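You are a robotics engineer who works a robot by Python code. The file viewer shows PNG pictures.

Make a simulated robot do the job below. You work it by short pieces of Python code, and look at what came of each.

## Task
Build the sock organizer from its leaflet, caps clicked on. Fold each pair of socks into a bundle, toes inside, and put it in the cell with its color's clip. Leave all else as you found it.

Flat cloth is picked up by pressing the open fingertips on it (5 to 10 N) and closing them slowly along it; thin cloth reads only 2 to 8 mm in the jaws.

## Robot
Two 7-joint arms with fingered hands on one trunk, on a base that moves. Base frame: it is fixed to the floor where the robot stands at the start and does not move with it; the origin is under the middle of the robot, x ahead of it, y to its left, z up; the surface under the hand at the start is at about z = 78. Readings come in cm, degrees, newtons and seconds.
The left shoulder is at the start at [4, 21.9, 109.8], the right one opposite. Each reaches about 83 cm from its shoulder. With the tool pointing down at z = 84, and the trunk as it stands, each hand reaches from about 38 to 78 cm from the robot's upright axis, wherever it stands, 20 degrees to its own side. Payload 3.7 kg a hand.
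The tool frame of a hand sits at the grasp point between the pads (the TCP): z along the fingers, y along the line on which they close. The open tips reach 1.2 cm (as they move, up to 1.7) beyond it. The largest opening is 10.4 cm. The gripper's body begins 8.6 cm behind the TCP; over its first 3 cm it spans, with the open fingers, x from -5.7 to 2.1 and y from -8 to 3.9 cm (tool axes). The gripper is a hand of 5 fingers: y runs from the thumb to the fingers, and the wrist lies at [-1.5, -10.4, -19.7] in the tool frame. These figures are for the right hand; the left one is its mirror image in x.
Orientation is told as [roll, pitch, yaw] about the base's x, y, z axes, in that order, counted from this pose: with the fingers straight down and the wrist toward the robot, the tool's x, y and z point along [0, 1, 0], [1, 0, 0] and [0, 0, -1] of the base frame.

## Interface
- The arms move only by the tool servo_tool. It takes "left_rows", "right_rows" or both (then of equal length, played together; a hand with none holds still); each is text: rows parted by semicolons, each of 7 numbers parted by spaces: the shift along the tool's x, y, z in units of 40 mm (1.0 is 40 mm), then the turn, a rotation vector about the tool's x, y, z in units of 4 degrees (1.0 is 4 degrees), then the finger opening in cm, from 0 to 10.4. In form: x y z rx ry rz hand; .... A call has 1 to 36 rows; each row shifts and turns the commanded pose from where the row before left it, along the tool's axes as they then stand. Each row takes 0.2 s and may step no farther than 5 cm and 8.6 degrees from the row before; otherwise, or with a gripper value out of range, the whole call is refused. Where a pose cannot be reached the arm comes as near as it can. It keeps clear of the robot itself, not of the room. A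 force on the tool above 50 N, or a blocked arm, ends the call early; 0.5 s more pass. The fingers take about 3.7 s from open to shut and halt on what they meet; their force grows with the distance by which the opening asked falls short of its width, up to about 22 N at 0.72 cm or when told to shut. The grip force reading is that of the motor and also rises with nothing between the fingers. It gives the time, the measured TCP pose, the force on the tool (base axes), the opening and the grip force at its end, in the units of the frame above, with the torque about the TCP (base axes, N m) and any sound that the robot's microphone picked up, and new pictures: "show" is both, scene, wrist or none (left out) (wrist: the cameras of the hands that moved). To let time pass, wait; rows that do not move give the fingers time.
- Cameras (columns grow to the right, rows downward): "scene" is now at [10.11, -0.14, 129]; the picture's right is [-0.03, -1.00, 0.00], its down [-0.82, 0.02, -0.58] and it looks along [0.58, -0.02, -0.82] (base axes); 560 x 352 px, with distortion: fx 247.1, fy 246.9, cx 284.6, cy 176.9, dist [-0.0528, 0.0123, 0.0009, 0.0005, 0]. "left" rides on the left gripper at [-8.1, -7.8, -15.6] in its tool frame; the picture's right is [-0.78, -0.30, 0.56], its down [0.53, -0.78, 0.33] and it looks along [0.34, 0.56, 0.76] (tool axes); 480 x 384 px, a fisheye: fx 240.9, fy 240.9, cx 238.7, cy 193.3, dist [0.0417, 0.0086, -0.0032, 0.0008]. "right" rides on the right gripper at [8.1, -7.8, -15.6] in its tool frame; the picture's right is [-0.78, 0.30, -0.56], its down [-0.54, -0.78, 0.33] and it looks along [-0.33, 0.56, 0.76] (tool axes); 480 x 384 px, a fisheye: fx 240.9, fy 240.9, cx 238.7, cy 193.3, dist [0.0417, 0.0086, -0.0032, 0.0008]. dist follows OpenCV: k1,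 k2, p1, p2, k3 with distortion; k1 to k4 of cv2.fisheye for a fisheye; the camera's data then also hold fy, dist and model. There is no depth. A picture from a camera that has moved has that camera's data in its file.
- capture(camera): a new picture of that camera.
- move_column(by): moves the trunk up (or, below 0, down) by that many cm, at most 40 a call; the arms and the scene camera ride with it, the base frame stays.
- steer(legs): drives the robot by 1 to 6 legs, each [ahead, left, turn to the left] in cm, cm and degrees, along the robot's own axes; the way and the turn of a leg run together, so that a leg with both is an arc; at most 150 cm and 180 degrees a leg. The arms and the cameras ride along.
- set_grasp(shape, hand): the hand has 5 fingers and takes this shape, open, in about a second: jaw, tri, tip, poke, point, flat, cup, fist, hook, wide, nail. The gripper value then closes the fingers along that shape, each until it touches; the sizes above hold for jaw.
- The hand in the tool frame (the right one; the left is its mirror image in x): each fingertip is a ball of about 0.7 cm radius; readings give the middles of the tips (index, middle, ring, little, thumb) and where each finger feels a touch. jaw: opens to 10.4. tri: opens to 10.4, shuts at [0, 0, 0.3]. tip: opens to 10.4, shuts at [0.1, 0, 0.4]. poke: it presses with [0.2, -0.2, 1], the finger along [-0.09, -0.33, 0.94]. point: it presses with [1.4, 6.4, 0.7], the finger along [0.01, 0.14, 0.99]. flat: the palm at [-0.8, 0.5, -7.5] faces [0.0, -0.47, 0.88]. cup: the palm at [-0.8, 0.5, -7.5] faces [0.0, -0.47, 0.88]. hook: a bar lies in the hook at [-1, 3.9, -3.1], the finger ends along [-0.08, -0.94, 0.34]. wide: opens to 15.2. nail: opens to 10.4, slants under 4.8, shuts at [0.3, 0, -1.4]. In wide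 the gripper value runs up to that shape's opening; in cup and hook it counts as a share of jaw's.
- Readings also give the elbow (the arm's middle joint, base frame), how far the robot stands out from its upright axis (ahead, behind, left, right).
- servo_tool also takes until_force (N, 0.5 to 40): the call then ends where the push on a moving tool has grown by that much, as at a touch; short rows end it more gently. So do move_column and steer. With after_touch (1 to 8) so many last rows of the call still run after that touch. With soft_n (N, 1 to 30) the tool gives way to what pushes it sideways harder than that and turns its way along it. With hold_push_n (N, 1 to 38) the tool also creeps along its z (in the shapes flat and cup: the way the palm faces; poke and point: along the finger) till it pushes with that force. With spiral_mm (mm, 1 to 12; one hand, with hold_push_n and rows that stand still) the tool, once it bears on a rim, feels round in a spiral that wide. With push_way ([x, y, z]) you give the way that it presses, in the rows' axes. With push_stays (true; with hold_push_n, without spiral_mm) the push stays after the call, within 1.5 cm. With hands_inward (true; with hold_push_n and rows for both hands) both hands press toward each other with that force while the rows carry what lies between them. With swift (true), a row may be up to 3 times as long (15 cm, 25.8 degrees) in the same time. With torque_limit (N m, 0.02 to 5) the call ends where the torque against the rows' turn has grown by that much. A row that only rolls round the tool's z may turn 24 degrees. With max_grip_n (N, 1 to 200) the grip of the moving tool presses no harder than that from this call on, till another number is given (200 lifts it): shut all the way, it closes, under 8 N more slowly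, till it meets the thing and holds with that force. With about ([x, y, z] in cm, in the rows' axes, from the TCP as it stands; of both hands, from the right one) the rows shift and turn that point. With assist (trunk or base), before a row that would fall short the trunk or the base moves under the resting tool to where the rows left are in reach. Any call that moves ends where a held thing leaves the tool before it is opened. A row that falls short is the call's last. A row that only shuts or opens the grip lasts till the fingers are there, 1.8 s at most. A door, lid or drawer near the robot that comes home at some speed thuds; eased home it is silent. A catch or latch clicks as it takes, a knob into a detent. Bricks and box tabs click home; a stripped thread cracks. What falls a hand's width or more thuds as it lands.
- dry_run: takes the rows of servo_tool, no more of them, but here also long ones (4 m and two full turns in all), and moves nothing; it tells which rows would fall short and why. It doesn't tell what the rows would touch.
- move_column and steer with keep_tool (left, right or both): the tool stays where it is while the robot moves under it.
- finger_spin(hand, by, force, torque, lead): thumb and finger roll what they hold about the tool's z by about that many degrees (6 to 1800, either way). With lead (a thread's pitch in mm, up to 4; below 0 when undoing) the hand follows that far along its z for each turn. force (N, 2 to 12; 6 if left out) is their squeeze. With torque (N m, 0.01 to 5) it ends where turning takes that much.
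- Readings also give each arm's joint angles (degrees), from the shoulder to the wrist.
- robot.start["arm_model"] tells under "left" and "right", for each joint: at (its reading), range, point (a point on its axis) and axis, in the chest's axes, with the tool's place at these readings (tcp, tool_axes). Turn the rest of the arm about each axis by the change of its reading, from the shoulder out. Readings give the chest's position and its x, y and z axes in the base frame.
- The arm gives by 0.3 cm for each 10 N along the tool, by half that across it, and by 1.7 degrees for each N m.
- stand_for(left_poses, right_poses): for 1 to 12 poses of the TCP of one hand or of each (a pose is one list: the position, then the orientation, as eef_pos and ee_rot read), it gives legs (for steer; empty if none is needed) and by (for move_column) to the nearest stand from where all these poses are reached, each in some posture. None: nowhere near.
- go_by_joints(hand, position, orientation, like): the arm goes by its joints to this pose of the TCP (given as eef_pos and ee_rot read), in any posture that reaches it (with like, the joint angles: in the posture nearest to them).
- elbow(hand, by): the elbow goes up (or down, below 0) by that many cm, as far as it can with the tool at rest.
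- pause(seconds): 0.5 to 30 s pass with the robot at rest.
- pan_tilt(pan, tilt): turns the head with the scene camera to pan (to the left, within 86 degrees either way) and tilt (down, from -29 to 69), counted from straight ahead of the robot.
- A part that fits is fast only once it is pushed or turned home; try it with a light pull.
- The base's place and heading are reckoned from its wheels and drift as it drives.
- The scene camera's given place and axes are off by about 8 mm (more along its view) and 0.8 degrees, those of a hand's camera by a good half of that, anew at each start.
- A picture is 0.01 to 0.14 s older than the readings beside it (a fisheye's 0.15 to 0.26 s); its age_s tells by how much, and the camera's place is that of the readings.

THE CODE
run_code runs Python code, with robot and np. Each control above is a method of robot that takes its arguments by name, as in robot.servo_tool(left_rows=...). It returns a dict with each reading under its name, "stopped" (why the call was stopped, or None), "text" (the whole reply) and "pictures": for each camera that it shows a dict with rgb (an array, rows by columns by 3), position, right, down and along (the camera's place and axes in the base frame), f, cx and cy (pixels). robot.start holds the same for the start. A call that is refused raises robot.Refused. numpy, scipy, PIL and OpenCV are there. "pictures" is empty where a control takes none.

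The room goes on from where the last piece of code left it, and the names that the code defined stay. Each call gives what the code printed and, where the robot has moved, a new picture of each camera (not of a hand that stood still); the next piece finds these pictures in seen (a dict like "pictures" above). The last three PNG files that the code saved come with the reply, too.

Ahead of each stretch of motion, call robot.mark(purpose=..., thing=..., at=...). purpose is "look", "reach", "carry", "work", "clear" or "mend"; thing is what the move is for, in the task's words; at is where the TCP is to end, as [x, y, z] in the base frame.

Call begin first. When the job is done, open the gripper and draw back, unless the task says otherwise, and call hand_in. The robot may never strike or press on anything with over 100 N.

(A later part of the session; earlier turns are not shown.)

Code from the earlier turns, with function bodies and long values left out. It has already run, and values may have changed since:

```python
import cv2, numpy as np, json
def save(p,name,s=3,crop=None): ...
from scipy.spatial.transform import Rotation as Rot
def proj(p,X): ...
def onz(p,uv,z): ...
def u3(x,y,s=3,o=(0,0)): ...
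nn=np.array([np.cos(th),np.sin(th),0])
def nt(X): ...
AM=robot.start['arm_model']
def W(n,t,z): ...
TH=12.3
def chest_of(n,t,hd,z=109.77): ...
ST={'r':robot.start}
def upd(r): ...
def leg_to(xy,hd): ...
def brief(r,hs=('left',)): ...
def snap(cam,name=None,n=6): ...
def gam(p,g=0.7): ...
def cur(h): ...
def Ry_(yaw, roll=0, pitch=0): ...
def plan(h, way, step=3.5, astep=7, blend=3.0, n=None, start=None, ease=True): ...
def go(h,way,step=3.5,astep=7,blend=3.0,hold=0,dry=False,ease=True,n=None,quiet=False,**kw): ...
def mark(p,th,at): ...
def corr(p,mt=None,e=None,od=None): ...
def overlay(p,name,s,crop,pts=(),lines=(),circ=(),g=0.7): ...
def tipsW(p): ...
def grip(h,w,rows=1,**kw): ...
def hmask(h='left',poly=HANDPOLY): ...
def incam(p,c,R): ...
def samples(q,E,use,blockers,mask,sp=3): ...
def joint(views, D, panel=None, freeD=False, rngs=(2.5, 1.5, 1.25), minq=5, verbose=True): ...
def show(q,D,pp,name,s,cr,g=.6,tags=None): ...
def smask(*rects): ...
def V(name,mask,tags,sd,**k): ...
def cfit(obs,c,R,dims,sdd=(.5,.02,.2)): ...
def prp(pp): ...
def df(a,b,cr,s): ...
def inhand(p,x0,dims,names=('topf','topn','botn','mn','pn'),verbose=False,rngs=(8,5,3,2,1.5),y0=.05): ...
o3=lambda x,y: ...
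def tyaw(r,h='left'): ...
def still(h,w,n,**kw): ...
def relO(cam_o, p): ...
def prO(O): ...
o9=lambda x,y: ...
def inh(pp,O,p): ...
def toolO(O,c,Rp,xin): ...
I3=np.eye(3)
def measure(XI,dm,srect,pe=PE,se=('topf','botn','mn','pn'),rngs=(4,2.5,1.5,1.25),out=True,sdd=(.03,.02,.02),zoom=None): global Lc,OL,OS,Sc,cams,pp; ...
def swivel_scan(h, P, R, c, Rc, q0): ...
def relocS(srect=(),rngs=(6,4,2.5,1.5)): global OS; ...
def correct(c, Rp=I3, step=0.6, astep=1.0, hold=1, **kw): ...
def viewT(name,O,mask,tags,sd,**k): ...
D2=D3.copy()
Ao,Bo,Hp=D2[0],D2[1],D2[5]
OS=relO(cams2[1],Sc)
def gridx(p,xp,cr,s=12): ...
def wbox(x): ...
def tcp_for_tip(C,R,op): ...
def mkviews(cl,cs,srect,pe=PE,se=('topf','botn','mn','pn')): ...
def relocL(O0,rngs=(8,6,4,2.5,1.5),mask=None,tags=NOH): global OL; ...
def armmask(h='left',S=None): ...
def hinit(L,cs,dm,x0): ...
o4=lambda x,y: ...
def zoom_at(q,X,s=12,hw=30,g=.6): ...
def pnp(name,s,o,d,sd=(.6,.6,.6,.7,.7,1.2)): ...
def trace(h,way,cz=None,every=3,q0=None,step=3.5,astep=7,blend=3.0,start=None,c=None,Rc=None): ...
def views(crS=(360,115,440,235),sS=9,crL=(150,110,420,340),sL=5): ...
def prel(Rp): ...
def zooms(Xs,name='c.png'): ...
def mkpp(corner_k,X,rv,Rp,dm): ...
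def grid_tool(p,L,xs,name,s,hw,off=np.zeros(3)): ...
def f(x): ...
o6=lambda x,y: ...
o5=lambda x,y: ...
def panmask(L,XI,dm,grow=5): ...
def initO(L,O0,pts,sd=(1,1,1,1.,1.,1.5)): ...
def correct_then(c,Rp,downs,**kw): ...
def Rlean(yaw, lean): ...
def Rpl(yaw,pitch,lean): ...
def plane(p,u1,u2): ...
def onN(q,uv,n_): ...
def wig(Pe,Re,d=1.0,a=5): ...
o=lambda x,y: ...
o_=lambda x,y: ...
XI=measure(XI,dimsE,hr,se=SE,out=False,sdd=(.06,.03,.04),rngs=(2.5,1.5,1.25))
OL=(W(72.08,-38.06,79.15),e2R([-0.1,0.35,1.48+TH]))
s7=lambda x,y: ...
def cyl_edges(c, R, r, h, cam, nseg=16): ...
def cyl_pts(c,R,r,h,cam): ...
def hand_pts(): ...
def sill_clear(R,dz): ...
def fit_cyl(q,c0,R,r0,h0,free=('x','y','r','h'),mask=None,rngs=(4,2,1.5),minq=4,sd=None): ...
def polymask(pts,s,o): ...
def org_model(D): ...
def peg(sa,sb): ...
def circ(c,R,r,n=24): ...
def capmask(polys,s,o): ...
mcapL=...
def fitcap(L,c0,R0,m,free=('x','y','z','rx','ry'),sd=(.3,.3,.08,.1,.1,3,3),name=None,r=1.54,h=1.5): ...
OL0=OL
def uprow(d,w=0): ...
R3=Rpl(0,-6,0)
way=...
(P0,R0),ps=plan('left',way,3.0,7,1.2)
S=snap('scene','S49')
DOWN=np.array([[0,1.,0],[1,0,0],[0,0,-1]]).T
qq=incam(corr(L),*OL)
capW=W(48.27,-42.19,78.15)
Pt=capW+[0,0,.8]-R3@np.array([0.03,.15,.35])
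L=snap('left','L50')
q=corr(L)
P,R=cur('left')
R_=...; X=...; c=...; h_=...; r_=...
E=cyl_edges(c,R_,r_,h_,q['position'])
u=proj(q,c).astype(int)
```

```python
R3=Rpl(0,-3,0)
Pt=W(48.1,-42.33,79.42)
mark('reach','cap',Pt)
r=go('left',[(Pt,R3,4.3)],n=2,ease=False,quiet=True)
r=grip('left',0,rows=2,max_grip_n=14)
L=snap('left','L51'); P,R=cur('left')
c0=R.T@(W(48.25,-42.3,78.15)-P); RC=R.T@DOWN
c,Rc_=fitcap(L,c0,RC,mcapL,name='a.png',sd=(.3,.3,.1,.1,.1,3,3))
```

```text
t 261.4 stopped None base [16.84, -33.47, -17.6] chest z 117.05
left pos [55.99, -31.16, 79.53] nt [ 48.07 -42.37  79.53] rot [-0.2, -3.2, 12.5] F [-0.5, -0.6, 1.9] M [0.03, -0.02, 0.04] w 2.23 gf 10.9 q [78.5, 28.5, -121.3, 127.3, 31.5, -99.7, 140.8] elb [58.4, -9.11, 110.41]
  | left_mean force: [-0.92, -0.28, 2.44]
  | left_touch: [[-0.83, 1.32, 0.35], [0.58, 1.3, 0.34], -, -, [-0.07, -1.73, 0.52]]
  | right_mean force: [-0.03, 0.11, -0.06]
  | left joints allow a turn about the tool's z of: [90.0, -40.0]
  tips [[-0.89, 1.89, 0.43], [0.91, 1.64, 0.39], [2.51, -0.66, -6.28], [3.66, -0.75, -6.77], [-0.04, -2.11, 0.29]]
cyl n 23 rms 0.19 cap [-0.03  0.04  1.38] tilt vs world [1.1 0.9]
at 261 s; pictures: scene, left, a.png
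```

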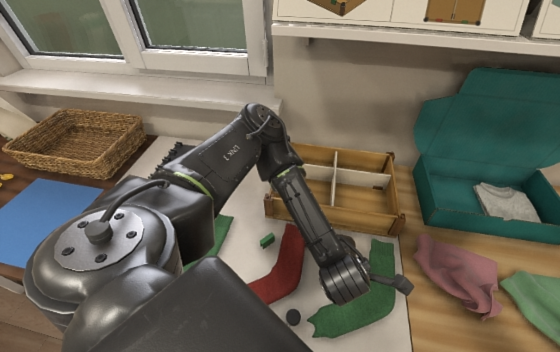

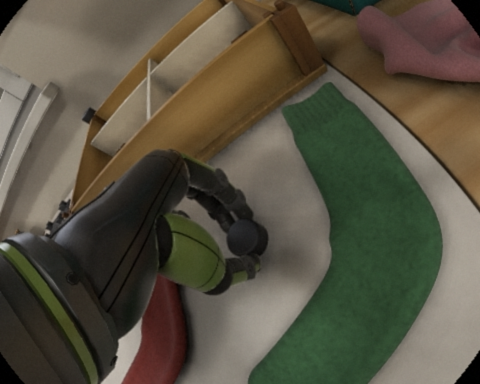

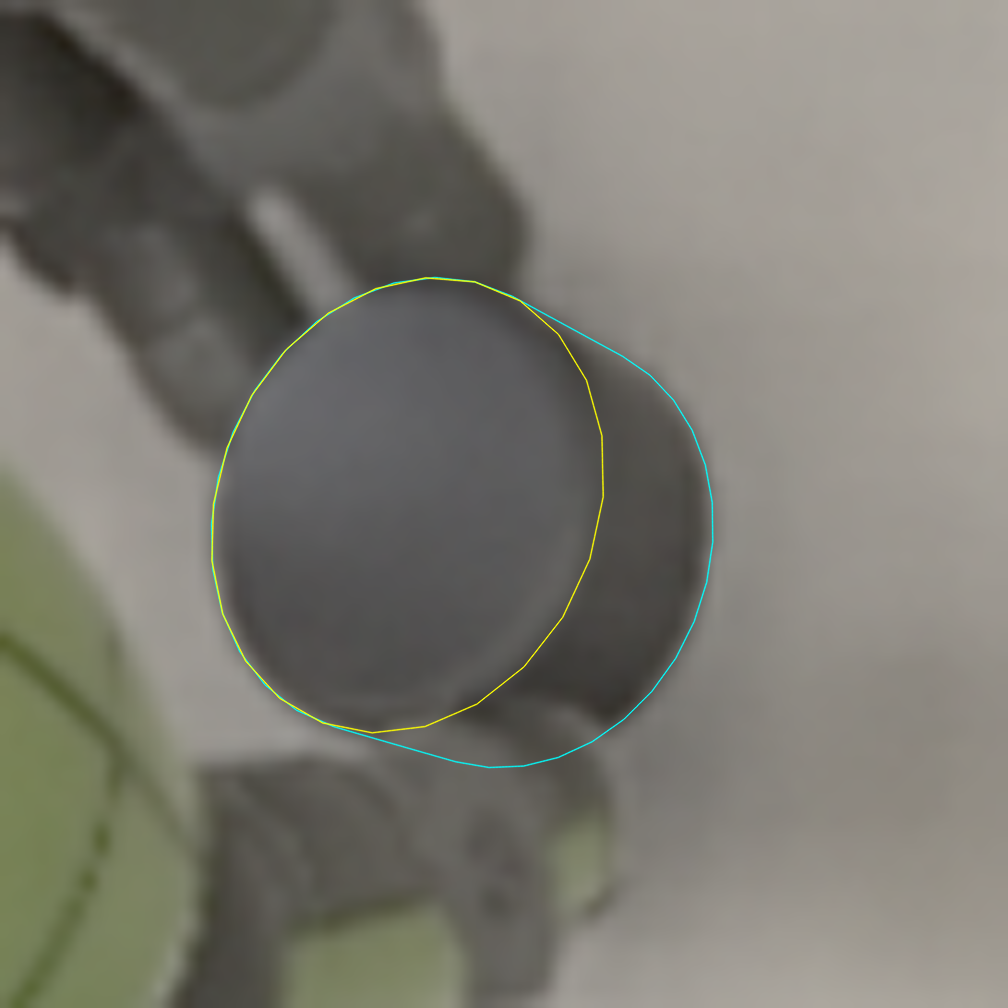

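```python
cC=c; RC=Rc_
P,R=cur('left')
for yw,pi,le in ((-40,-4.5,0),(-40,-4.5,-2),(-32,-4.5,0)):
    RB=Rpl(yw,pi,le)
    way=[(P+[0,0,7],R,0),(W(56,-45,92),Rpl(-12,-3,0),0),(W(74,-52,91.5),Rpl(yw+5,pi,0),0),(W(85.6,-56,89.5),RB,0),(W(85.6,-56,87.0),RB,0)]
    q1=trace('left',way,every=30); r=go('left',way,dry=True)
```

```text
0 [ 48. -42.  81.] [  80   29 -120  129   33 -100  140] err 0.00 mg 15
16 [ 86. -56.  87.] [ 80  10 -93  16  96 -38  -6] err 0.14 mg 14
17 every row is in reach
left fingertips at the last pose, as now bent (base frame): [[96.7, -38.2, 86.6], [97.5, -36.5, 86.6], [95.7, -33.8, 93.0], [96.1, -32.8, 93.6], [93.7, -35.6, 86.4]]
0 [ 48. -42.  81.] [  80   29 -120  129   33 -100  140] err 0.00 mg 15
16 [ 86. -56.  87.] [ 80  10 -95  18  93 -37  -3] err 0.09 mg 16
17 every row is in reach
left fingertips at the last pose, as now bent (base frame): [[96.7, -38.2, 86.6], [97.5, -36.5, 86.6], [95.5, -34.0, 93.1], [96.0, -33.0, 93.7], [93.7, -35.6, 86.4]]
0 [ 48. -42.  81.] [  80   29 -120  129   33 -100  140] err 0.00 mg 15
16 [ 86. -56.  87.] [ 81  11 -97  22  85 -37  14] err 0.05 mg 20
17 every row is in reach
left fingertips at the last pose, as now bent (base frame): [[97.0, -38.0, 86.6], [97.5, -36.3, 86.6], [95.3, -33.8, 93.0], [95.6, -32.8, 93.6], [93.6, -35.8, 86.4]]
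at 261 s; pictures: scene
```

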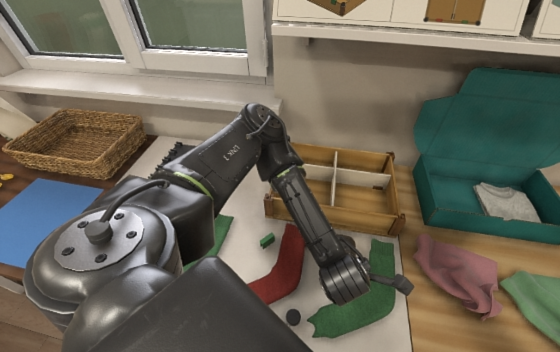

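```python
P,R=cur('left'); RB=Rpl(-36,-4.5,-1)
way=[(P+[0,0,7],R,0),(W(56,-45,92.5),Rpl(-10,-3,0),0),(W(74,-52,93),Rpl(-28,-4.5,-1),0),(W(85.0,-55.3,92.0),RB,0)]
mark('carry','cap',way[-1][0])
r=go('left',way,step=3.0,blend=3,hold=2)
L=snap('left','L52'); save(gam(L,.6),'a.png',2); save(gam(L,.6),'b.png',8,(200,190,330,310))
```

```text
t 266.4 stopped None base [16.84, -33.47, -17.6] chest z 116.98
left pos [94.77, -36.04, 91.83] nt [ 84.92 -55.4   91.83] rot [1.2, -4.5, -23.8] F [-0.3, -0.1, -0.2] M [0.04, -0.03, 0.03] w 2.23 gf 9.4 q [87.5, 19.6, -100.8, 38.8, 83.4, -40.9, 19.5] elb [59.4, -14.61, 115.31]
  | left_mean force: [-0.61, -0.24, -0.22]
  | left_touch: [[-0.82, 1.32, 0.38], [0.6, 1.19, 0.2], -, -, [-0.09, -1.72, 0.27]]
  | right_mean force: [-0.06, 0.14, -0.07]
  | left joints allow a turn about the tool's z of: [10.0, -40.0]
at 266 s; pictures: scene, left, a.png, b.png
```

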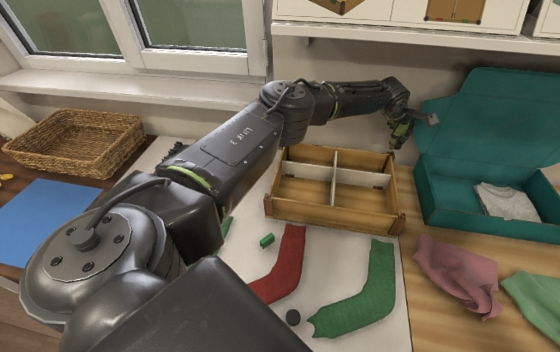

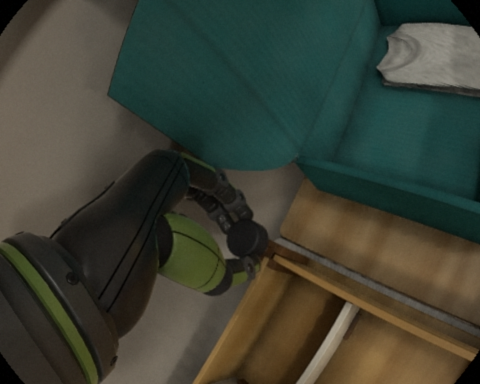

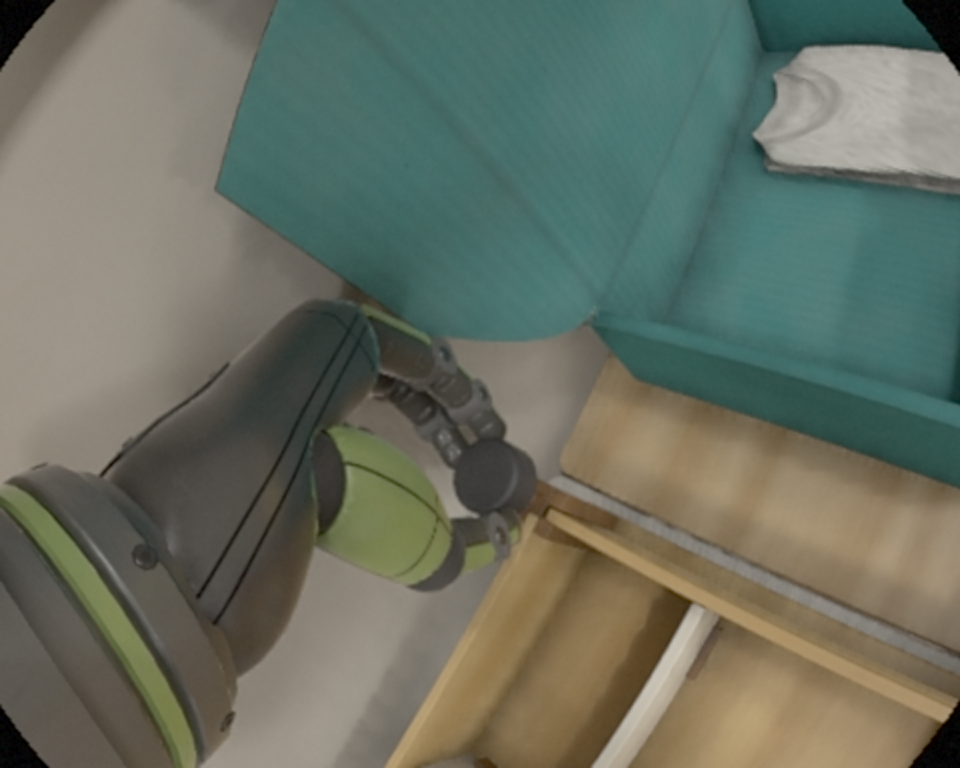

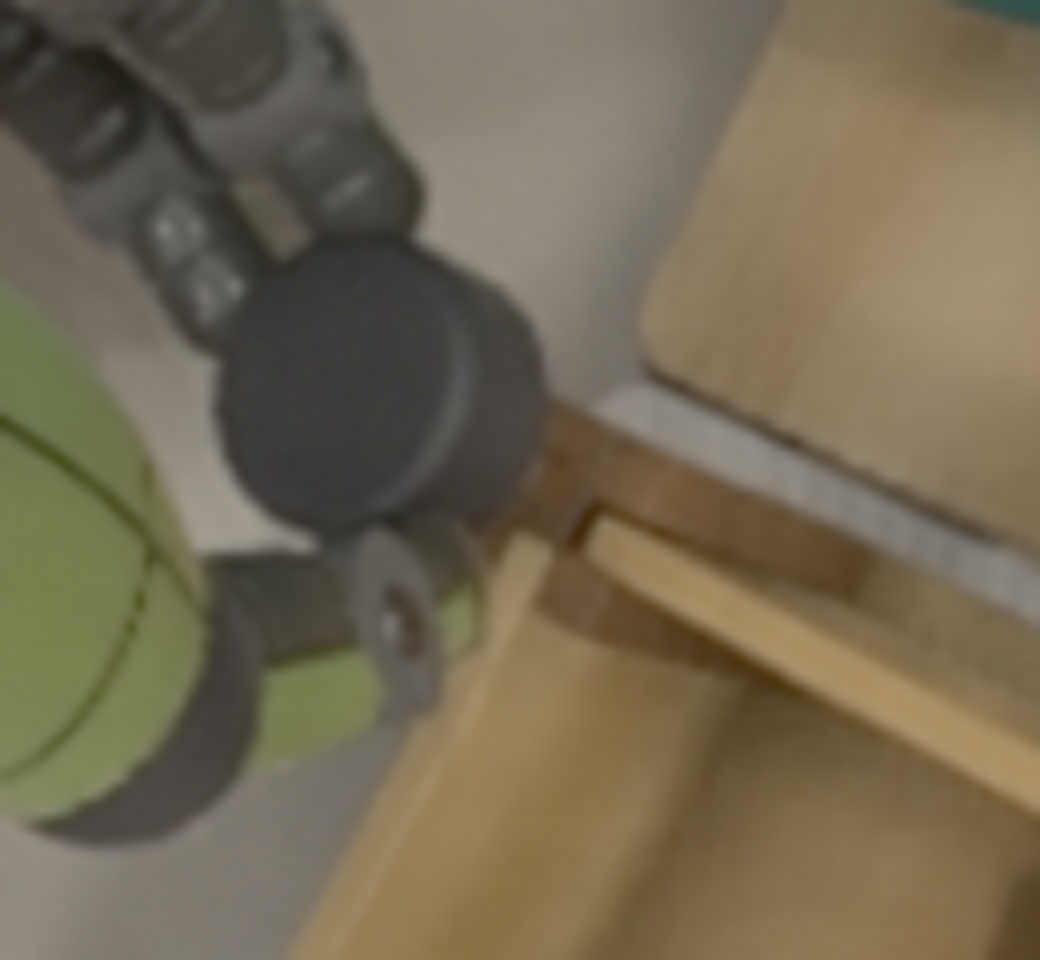

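```python
def mkO(n,t,z,rot=(0,0,1.3)):
    R=Rot.from_euler('z',TH,degrees=True).as_matrix()@Rot.from_euler('xyz',rot,degrees=True).as_matrix()@np.array([[0,1.,0],[1,0,0],[0,0,-1]]).T
    return W(n,t,z),R
O0=mkO(72,-38.5,79.5)
print(O0[1],OL0[1])
qq=incam(corr(L),*O0); im=show(qq,D2,None,'b.png',4,(180,200,480,384))
```

```text
[[-0.24  0.97  0.  ]
 [ 0.97  0.24  0.  ]
 [ 0.    0.   -1.  ]] [[-0.23  0.97  0.  ]
 [ 0.97  0.23 -0.01]
 [-0.01  0.   -1.  ]]
at 266 s; pictures: b.png
```

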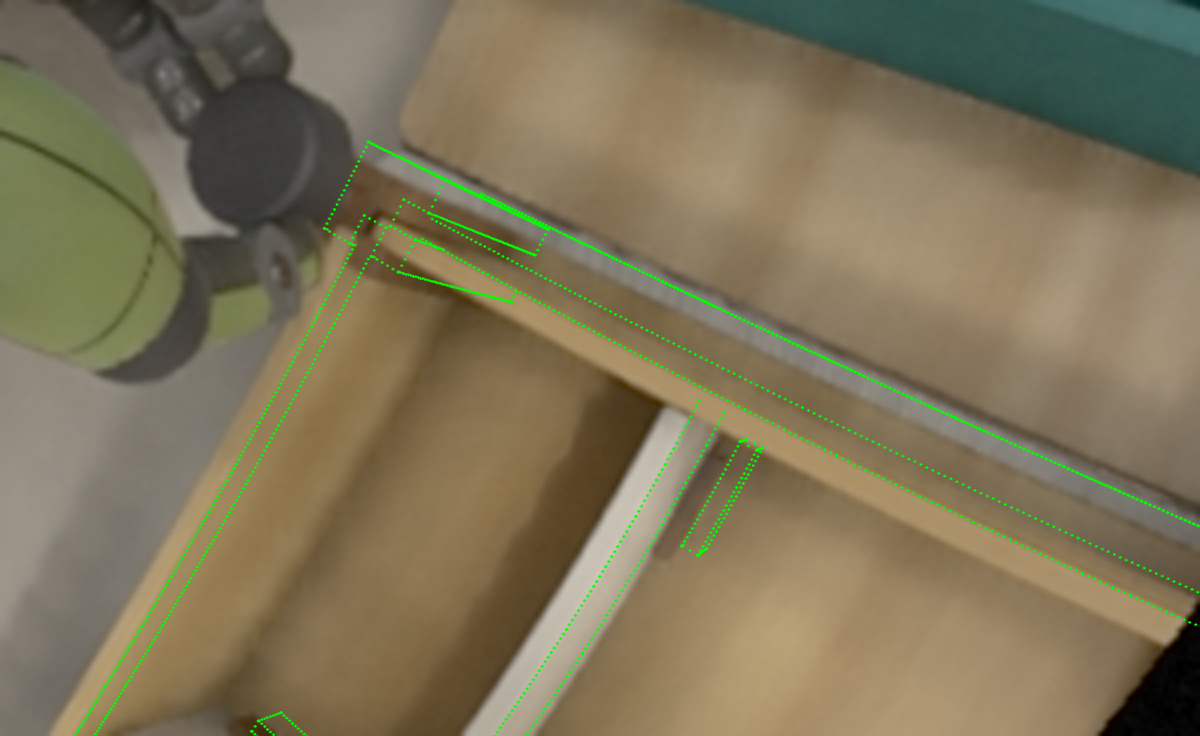

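```python
pts=[((-Ao,Bo-.4,-7.08),u3(592,535,8,(200,190))),((-(Ao-.4),Bo,-7.08),u3(532,540,8,(200,190))),((-(Ao-.25),3.67+.2,-5.97),u3(668,410,4,(180,200)))]
O1=initO(L,O0,pts,sd=(1,1,.3,.5,.5,.7)); prO(O1)
mh=hmask()|polymask([(0,240),(90,190),(180,145),(225,170),(268,225),(270,250),(262,258),(262,278),(215,300),(150,310),(110,384),(0,384)],1,(0,0))
L,cL=relocL(O1,rngs=(3,2,1.5),mask=mh)
qq=incam(corr(L),*OL); im=show(qq,D2,None,'b.png',4,(180,200,480,384))
c,Rc_=fitcap(L,cC,RC,mcapL,name='a.png',sd=(.3,.3,.15,.1,.1,3,3))
P,R=cur('left'); pg=OL[0]+OL[1]@peg(-1,1); print(nt(pg),nt(P+R@c))
overlay(qq,'c.png',14,(240,225,310,285),lines=circ(peg(-1,1),I3,.4)+circ(peg(-1,1)-[0,0,.7],I3,.4),g=.5)
```

```text
initO [0.81 0.8  0.04 0.09 0.09 0.82] [-1.7 -0.1  0.9  1.1  0.8 -0.9]
org [ 72.79 -37.67  79.46] [0.09 0.09 0.48]
v0o n92 rms0.21
view shifts [[-0.33, -0.43, -0.36, -0.13, 0.53, -0.98]]
org [ 72.36 -38.    79.82] [ 0.61 -0.05  1.46]
cyl n 23 rms 0.15 cap [-0.04  0.    1.36] tilt vs world [3.4 0.3]
[ 85.5  -55.27  86.81] [ 85.   -55.47  90.48]
at 266 s; pictures: b.png, a.png, c.png
```

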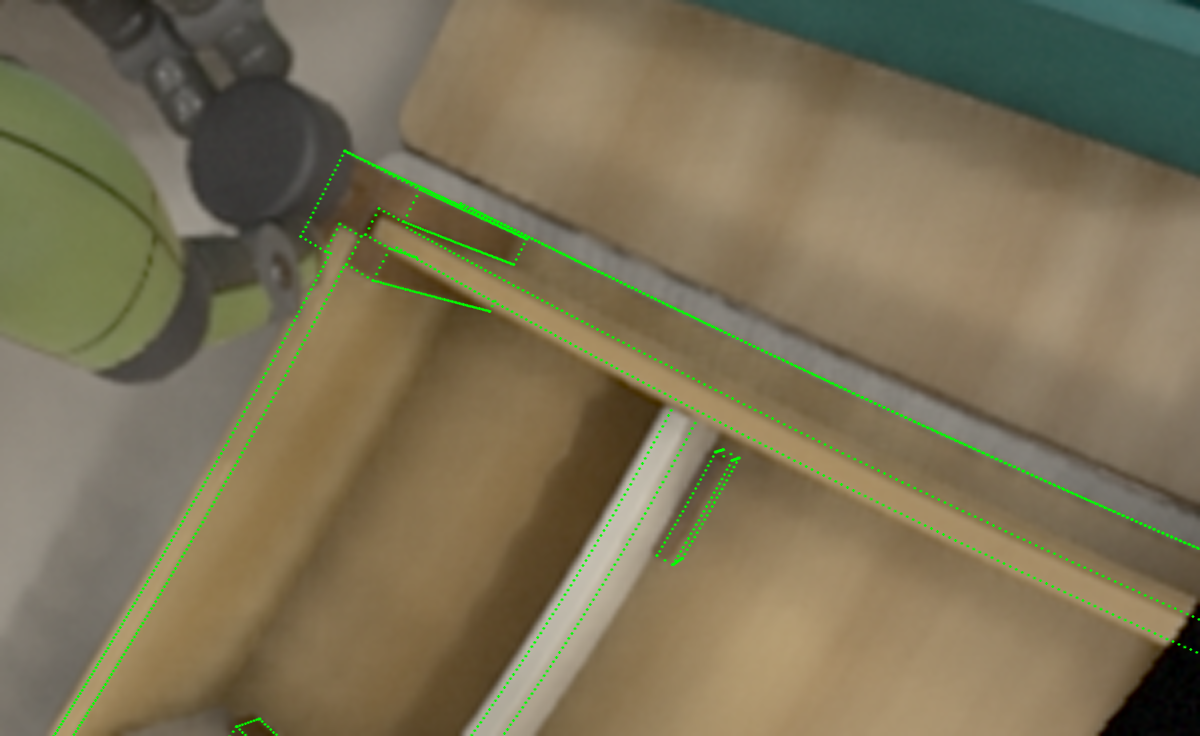

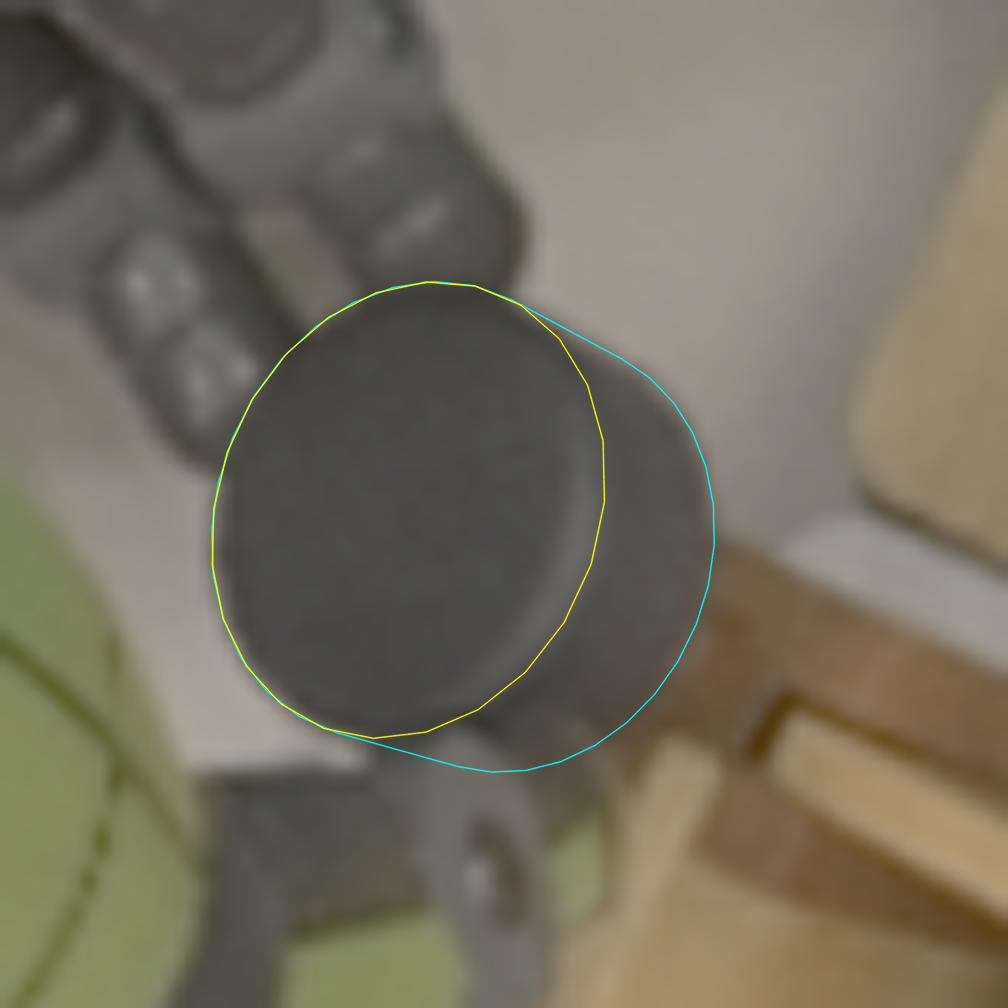

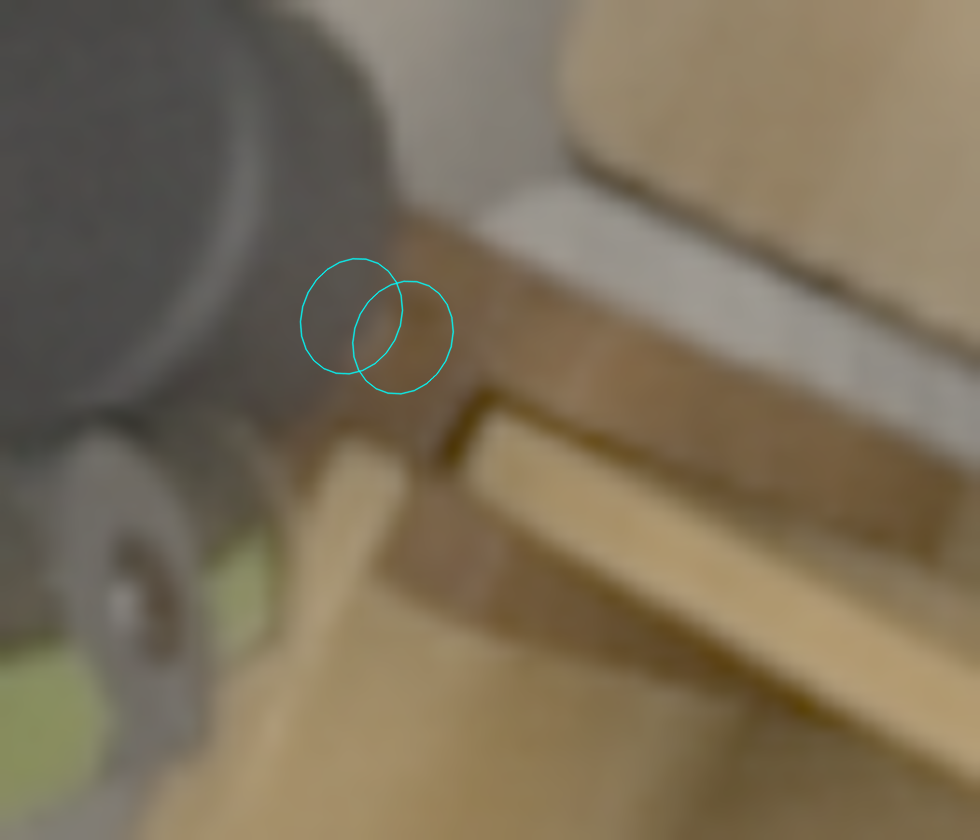

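```python
cC=c; RC=Rc_
RB=Rpl(-34,-3.4,-1)
Pt=pg-RB@cC
print(nt(Pt))
way=[(Pt+[0,0,1.7],RB,0),(Pt+[0,0,-.5],RB,0)]
q1=trace('left',way,every=30)
rr=go('left',way,step=.6,blend=.4,dry=True)
if 'every row is in reach' in rr['text']:
    mark('work','cap',Pt)
    r=go('left',way,step=.6,blend=.4,until_force=4,hold=1)
    L=snap('left','L53'); P,R=cur('left'); print(nt(P+R@cC)); save(gam(L,.6),'b.png',8,(200,190,330,310))
```

```text
[ 85.44 -55.21  88.16]
0 [ 85. -55.  91.] [  86   17 -100   34   85  -41   17] err 0.03 mg 32
2 [ 85. -55.  88.] [ 82  14 -99  27  86 -39  14] err 0.02 mg 25
10 every row is in reach
left fingertips at the last pose, as now bent (base frame): [[96.6, -37.2, 87.4], [97.1, -35.5, 87.5], [95.4, -33.2, 94.3], [95.7, -32.0, 94.8], [93.3, -34.8, 87.3]]
t 269.0 stopped stopped in row 10 (left hand): the force on the tool changed by as much as was asked; the commanded pose now lies on the row's line, as far along as the tool got base [16.84, -33.47, -17.6] chest z 116.98
left pos [95.3, -35.77, 88.29] nt [ 85.49 -55.25  88.29] rot [1.0, -3.5, -21.7] F [0.7, -0.4, 1.3] M [-0.01, -0.07, 0.02] w 2.27 gf 12.3 q [83.1, 15.5, -98.6, 29.8, 84.2, -39.5, 16.1] elb [59.09, -16.8, 113.0]
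  | left_touch: [[-0.75, 1.35, 0.43], [0.57, 1.29, 0.32], -, -, [-0.12, -1.58, 0.21]]
  | left joints allow a turn about the tool's z of: [0.0, -30.0]
  | stopped in row 10 (left hand): the force on the tool changed by as much as was asked; the commanded pose now lies on the row's line, as far along as the tool got
[ 85.55 -55.31  86.94]
at 269 s; pictures: scene, left, b.png
```

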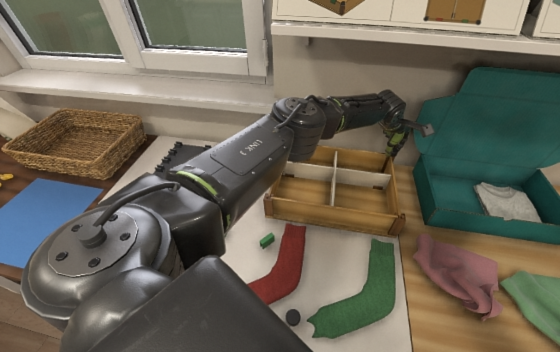

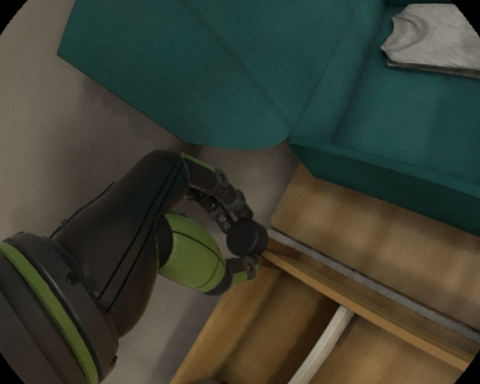

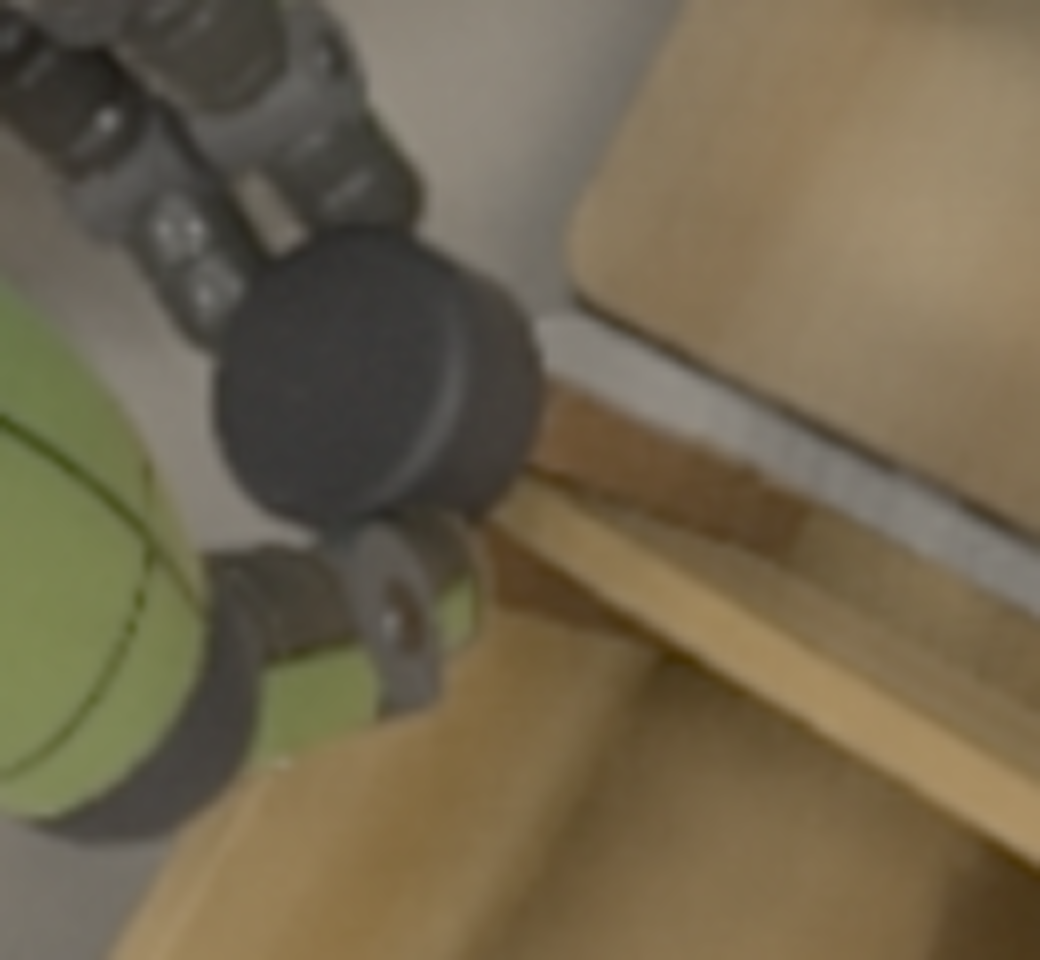

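```python
def press_home(F=20,rows=8,h='left',gn=22):
    P,R=cur(h); pw=R.T@np.array([0,0,-1.])
    r=upd(robot.servo_tool(**{h+'_rows':';'.join(['0 0 0 0 0 0 0']*rows)},hold_push_n=F,max_grip_n=gn,push_way=[float(v) for v in pw])); brief(r,(h,)); return r
def pull_check(d,h='left'):
    P,R=cur(h); up=R.T@np.array([0,0,1.]); n=int(np.ceil(d/.35))
    row=lambda d:'%.4f %.4f %.4f 0 0 0 0'%tuple(up*d/4)
    r=upd(robot.servo_tool(**{h+'_rows':';'.join([row(d/n)]*n+[row(0)]*2)})); brief(r,(h,)); return r
P,R=cur('left'); mark('work','cap',P-[0,0,.4])
r=press_home()
L=snap('left','L54'); c,Rc_=fitcap(L,cC,RC,mcapL,name='a.png',sd=(.3,.3,.4,.1,.1,5,5)); P,R=cur('left'); print(nt(P+R@c))
```

```text
t 270.8 stopped None base [16.84, -33.46, -17.6] chest z 116.98
left pos [95.3, -35.75, 87.97] nt [ 85.5  -55.23  87.97] rot [0.9, -3.7, -21.4] F [-2.2, 2.0, 19.3] M [0.14, 0.24, 0.13] w 2.16 gf 22.1 q [82.0, 13.7, -97.2, 25.9, 85.0, -39.1, 13.4] elb [58.91, -17.69, 112.4]
  | left_mean force: [-1.8, 1.32, 14.84]
  | left_touch: [[-0.93, 1.42, 0.32], [0.62, 1.27, 0.2], -, -, [0.17, -1.76, 0.47]]
  | right_mean force: [0.03, 0.19, -0.12]
  | left joints allow a turn about the tool's z of: [0.0, -30.0]
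  | heard: snap
cyl n 21 rms 0.09 cap [-0.09  0.04  1.07] tilt vs world [1.1 0.5]
[ 85.55 -55.35  86.9 ]
at 271 s; pictures: scene, left, a.png
```

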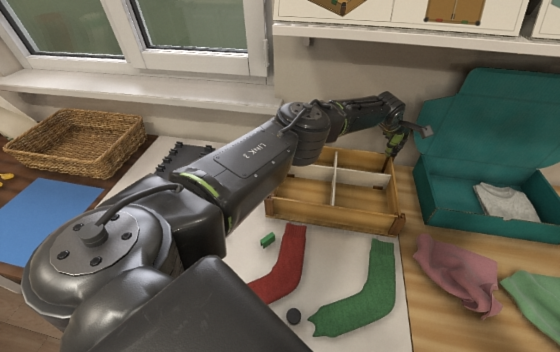

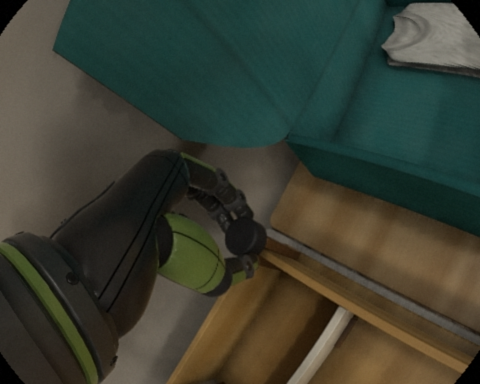

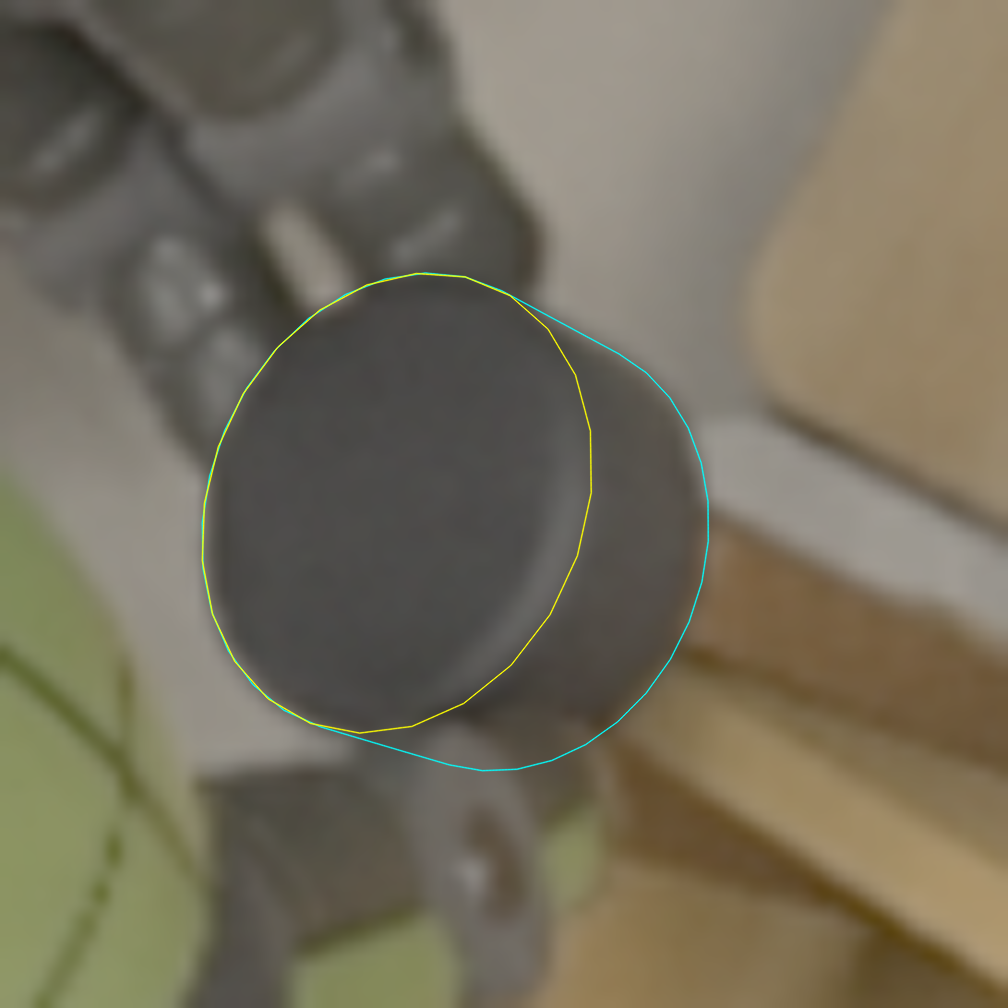

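```python
P,R=cur('left'); mark('work','cap',P+[0,0,.3])
r=pull_check(1.5)
```

```text
t 272.4 stopped None base [16.84, -33.47, -17.6] chest z 116.98
left pos [95.35, -35.78, 88.08] nt [ 85.54 -55.27  88.08] rot [1.1, -3.5, -21.7] F [-1.2, 1.2, -1.6] M [-0.01, -0.15, 0.03] w 2.02 gf 16.2 q [82.6, 15.0, -97.5, 28.9, 83.5, -39.6, 15.5] elb [59.0, -17.01, 112.8]
  | left_mean force: [-1.51, 1.15, -0.49]
  | left_touch: [[-0.9, 1.43, 0.28], [0.63, 1.31, 0.27], -, -, [0.03, -1.6, 0.16]]
  | right_mean force: [-0.06, 0.14, -0.1]
  | left joints allow a turn about the tool's z of: [0.0, -30.0]
at 272 s; pictures: scene
```

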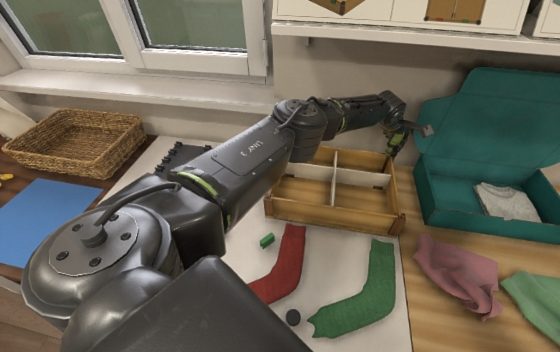

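```python
print(XI)
P,R=cur('left')
end=W(63,-37.5,96)
mark('clear','cap',end)
r=grip('left',4.6,max_grip_n=14)
P,R=cur('left')
r=go('left',[(P+[0,0,4]-.3*nn,R,5),(W(78,-49,95.5),Rpl(-36,-2,0),5),(end,Rpl(-40,0,0),5)],step=3.5,blend=2)
```

```text
[ 0.15  0.63  3.08  1.84 -2.86 -7.7 ]
t 273.9 stopped None base [16.84, -33.47, -17.6] chest z 116.98
left pos [95.35, -35.82, 88.15] nt [ 85.53 -55.31  88.15] rot [1.1, -3.4, -21.7] F [-0.4, 0.0, 0.2] M [0.03, -0.04, 0.03] w 4.68 gf 0.1 q [82.7, 15.0, -97.5, 28.8, 83.6, -39.7, 15.4] elb [58.99, -17.09, 112.81]
  | left_mean force: [-1.02, 0.28, -0.23]
  | right_mean force: [-0.06, 0.15, -0.09]
  | left joints allow a turn about the tool's z of: [0.0, -30.0]
  tips [[-0.89, 3.03, 0.48], [0.9, 2.96, 0.4], [2.47, -0.62, -5.56], [3.62, -0.72, -6.34], [0.08, -3.11, 0.35]]
t 277.4 stopped None base [16.84, -33.47, -17.6] chest z 116.73
left pos [69.48, -23.14, 96.06] nt [ 62.96 -37.41  96.06] rot [0.2, 0.2, -27.8] F [-0.6, -0.4, -0.3] M [0.06, -0.1, 0.06] w 4.97 gf 0.0 q [103.0, 68.3, -106.9, 121.9, 62.8, -58.0, 52.3] elb [48.98, 9.71, 119.3]
  | left joints allow a turn about the tool's z of: [200.0, -130.0]
at 277 s; pictures: scene, left
```

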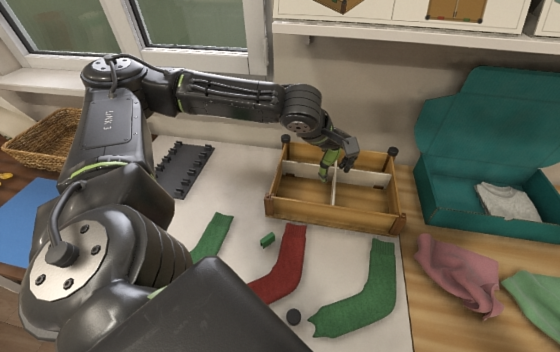

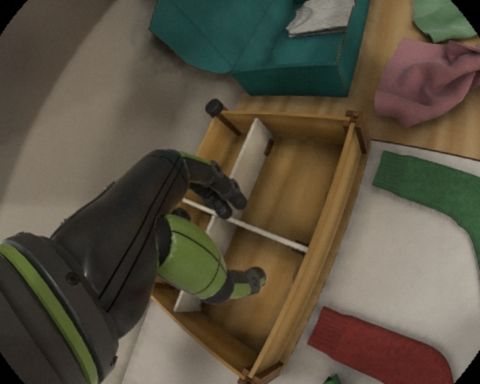

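```python
qL=[20,30,-20,90,0,-40,0]; qR=ST['r']['right_joint angles']; print(qR, AM['right']['range'])
tasks=[('left','cap1',(38.8,8,79.3),(-60,-30,0)),('left','FL',(60,-21,88),(-45,-20)),('left','rclip',(49.8,20.5,80),(75,-105)),('left','rplace',(60.4,-29.7,86),(0,)),
('right','cap2',(34.2,-33.3,79.3),(60,30,0)),('right','FR',(61,-55.7,88),(45,0)),('right','gclip',(51,-23,80),(55,)),('right','gplace',(60.8,-46.6,86),(0,)),('right','rcell',(68,-29.7,82),(0,30,90)),('right','gcell',(68,-46.6,82),(0,90)),
('left','toe',(31,26,79),(0,-90)),('left','toe2',(31.5,-16,79),(0,-45,-90)),('right','toe3',(33,-37,79),(0,45,90))]
for n0,t0,cz in ((-3,-18,112),(0,-20,117)):
    c,Rc=chest_of(n0,t0,0,cz); print('stand',n0,t0,cz)
    for h,nm,p,ys in tasks:
        print(' ',h,nm,[(y,)+swivel_scan(h,W(*p),Ry_(y),c,Rc,[40,30,-40,90,20,-50,40] if h=='left' else [40,30,-40,90,20,-50,40]*np.array([1,1,1,1,1,1,1]))[1:] for y in ys])
```

```text
[83.7, 36.1, -57.3, 102.4, -122.3, 100.3, -126.6] [[-66.0, 170.0], [-23.0, 147.0], [-147.0, 147.0], [2.0, 144.0], [-164.0, 164.0], [-115.0, 115.0], [-172.0, 172.0]]
stand -3 -18 112
  left cap1 [(-60, np.float64(34.8), np.float64(0.0)), (-30, np.float64(23.3), np.float64(0.0)), (0, np.float64(16.3), np.float64(0.0))]
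  left FL [(-45, np.float64(34.3), np.float64(0.0)), (-20, np.float64(32.9), np.float64(0.0))]
  left rclip [(75, np.float64(30.1), np.float64(0.0)), (-105, np.float64(21.9), np.float64(0.0))]
  left rplace [(0, np.float64(9.8), np.float64(0.0))]
  right cap2 [(60, np.float64(19.1), np.float64(0.0)), (30, np.float64(10.4), np.float64(0.0)), (0, np.float64(7.6), np.float64(0.0))]
  right FR [(45, np.float64(38.4), np.float64(0.0)), (0, np.float64(48.5), np.float64(0.0))]
  right gclip [(55, np.float64(54.6), np.float64(0.0))]
  right gplace [(0, np.float64(52.8), np.float64(0.0))]
  right rcell [(0, np.float64(35.7), np.float64(0.0)), (30, np.float64(33.0), np.float64(0.0)), (90, np.float64(5.5), np.float64(6.27))]
  right gcell [(0, np.float64(44.2), np.float64(0.0)), (90, np.float64(5.5), np.float64(7.89))]
  left toe [(0, np.float64(22.5), np.float64(0.0)), (-90, np.float64(40.0), np.float64(0.0))]
  left toe2 [(0, np.float64(15.0), np.float64(0.0)), (-45, np.float64(14.1), np.float64(0.0)), (-90, np.float64(27.6), np.float64(0.0))]
  right toe3 [(0, np.float64(4.7), np.float64(0.0)), (45, np.float64(13.2), np.float64(0.0)), (90, np.float64(29.6), np.float64(0.0))]
stand 0 -20 117
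  left cap1 [(-60, np.float64(35.6), np.float64(0.0)), (-30, np.float64(24.6), np.float64(0.0)), (0, np.float64(17.3), np.float64(0.0))]
  left FL [(-45, np.float64(40.8), np.float64(0.0)), (-20, np.float64(38.8), np.float64(0.0))]
  left rclip [(75, np.float64(32.8), np.float64(0.0)), (-105, np.float64(25.9), np.float64(0.0))]
  left rplace [(0, np.float64(17.4), np.float64(0.0))]
  right cap2 [(60, np.float64(18.6), np.float64(0.0)), (30, np.float64(11.2), np.float64(0.0)), (0, np.float64(9.7), np.float64(0.0))]
  right FR [(45, np.float64(54.2), np.float64(0.0)), (0, np.float64(50.5), np.float64(0.0))]
  right gclip [(55, np.float64(51.7), np.float64(0.0))]
  right gplace [(0, np.float64(53.5), np.float64(0.0))]
  right rcell [(0, np.float64(37.1), np.float64(0.0)), (30, np.float64(38.9), np.float64(0.0)), (90, np.float64(5.5), np.float64(4.7))]
  right gcell [(0, np.float64(54.3), np.float64(0.0)), (90, np.float64(5.5), np.float64(5.97))]
  left toe [(0, np.float64(27.5), np.float64(0.0)), (-90, np.float64(41.7), np.float64(0.0))]
  left toe2 [(0, np.float64(14.3), np.float64(0.0)), (-45, np.float64(13.5), np.float64(0.0)), (-90, np.float64(25.7), np.float64(0.0))]
  right toe3 [(0, np.float64(6.8), np.float64(0.0)), (45, np.float64(13.1), np.float64(0.0)), (90, np.float64(27.8), np.float64(0.0))]
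at 277 s; pictures: none, as the robot has not moved
```

```python
leg=leg_to(W(-2,-20,0),TH+0); print(leg)
mark('reach','cap',W(45,5.8,96))
r=upd(robot.steer(legs=[leg])); brief(r,('left','right'))
r=upd(robot.pan_tilt(pan=0,tilt=50))
S=snap('scene','S55'); save(gam(S,.8),'a.png',2.5)
L=snap('left','L55'); save(gam(L,.7),'b.png',2)
Rr=snap('right','R55'); save(gam(Rr,.7),'c.png',2)
```

```text
[-15.315445950214018, 12.963231348663724, 29.900000000000002]
t 279.9 stopped None base [2.58, -20.16, 11.6] chest z 116.74
left pos [42.96, 14.26, 96.04] nt [45.01  4.78 96.04] rot [0.0, 0.1, 1.3] F [0.0, -0.1, -0.4] M [0.03, -0.03, 0.02] w 4.97 gf 0.0 q [103.0, 68.5, -106.9, 121.8, 62.9, -57.8, 52.2] elb [9.09, 33.0, 119.2]
right pos [58.03, -24.52, 109.38] nt [ 51.47 -36.32 109.38] rot [-0.2, 0.6, 11.5] F [-0.2, 0.0, 0.1] M [-0.01, -0.03, 0.0] w 10.37 gf 0.0 q [83.7, 36.1, -57.3, 102.4, -122.3, 100.3, -126.6] elb [40.3, -52.5, 114.89]
at 281 s; pictures: scene, right, left, a.png, b.png, c.png
```

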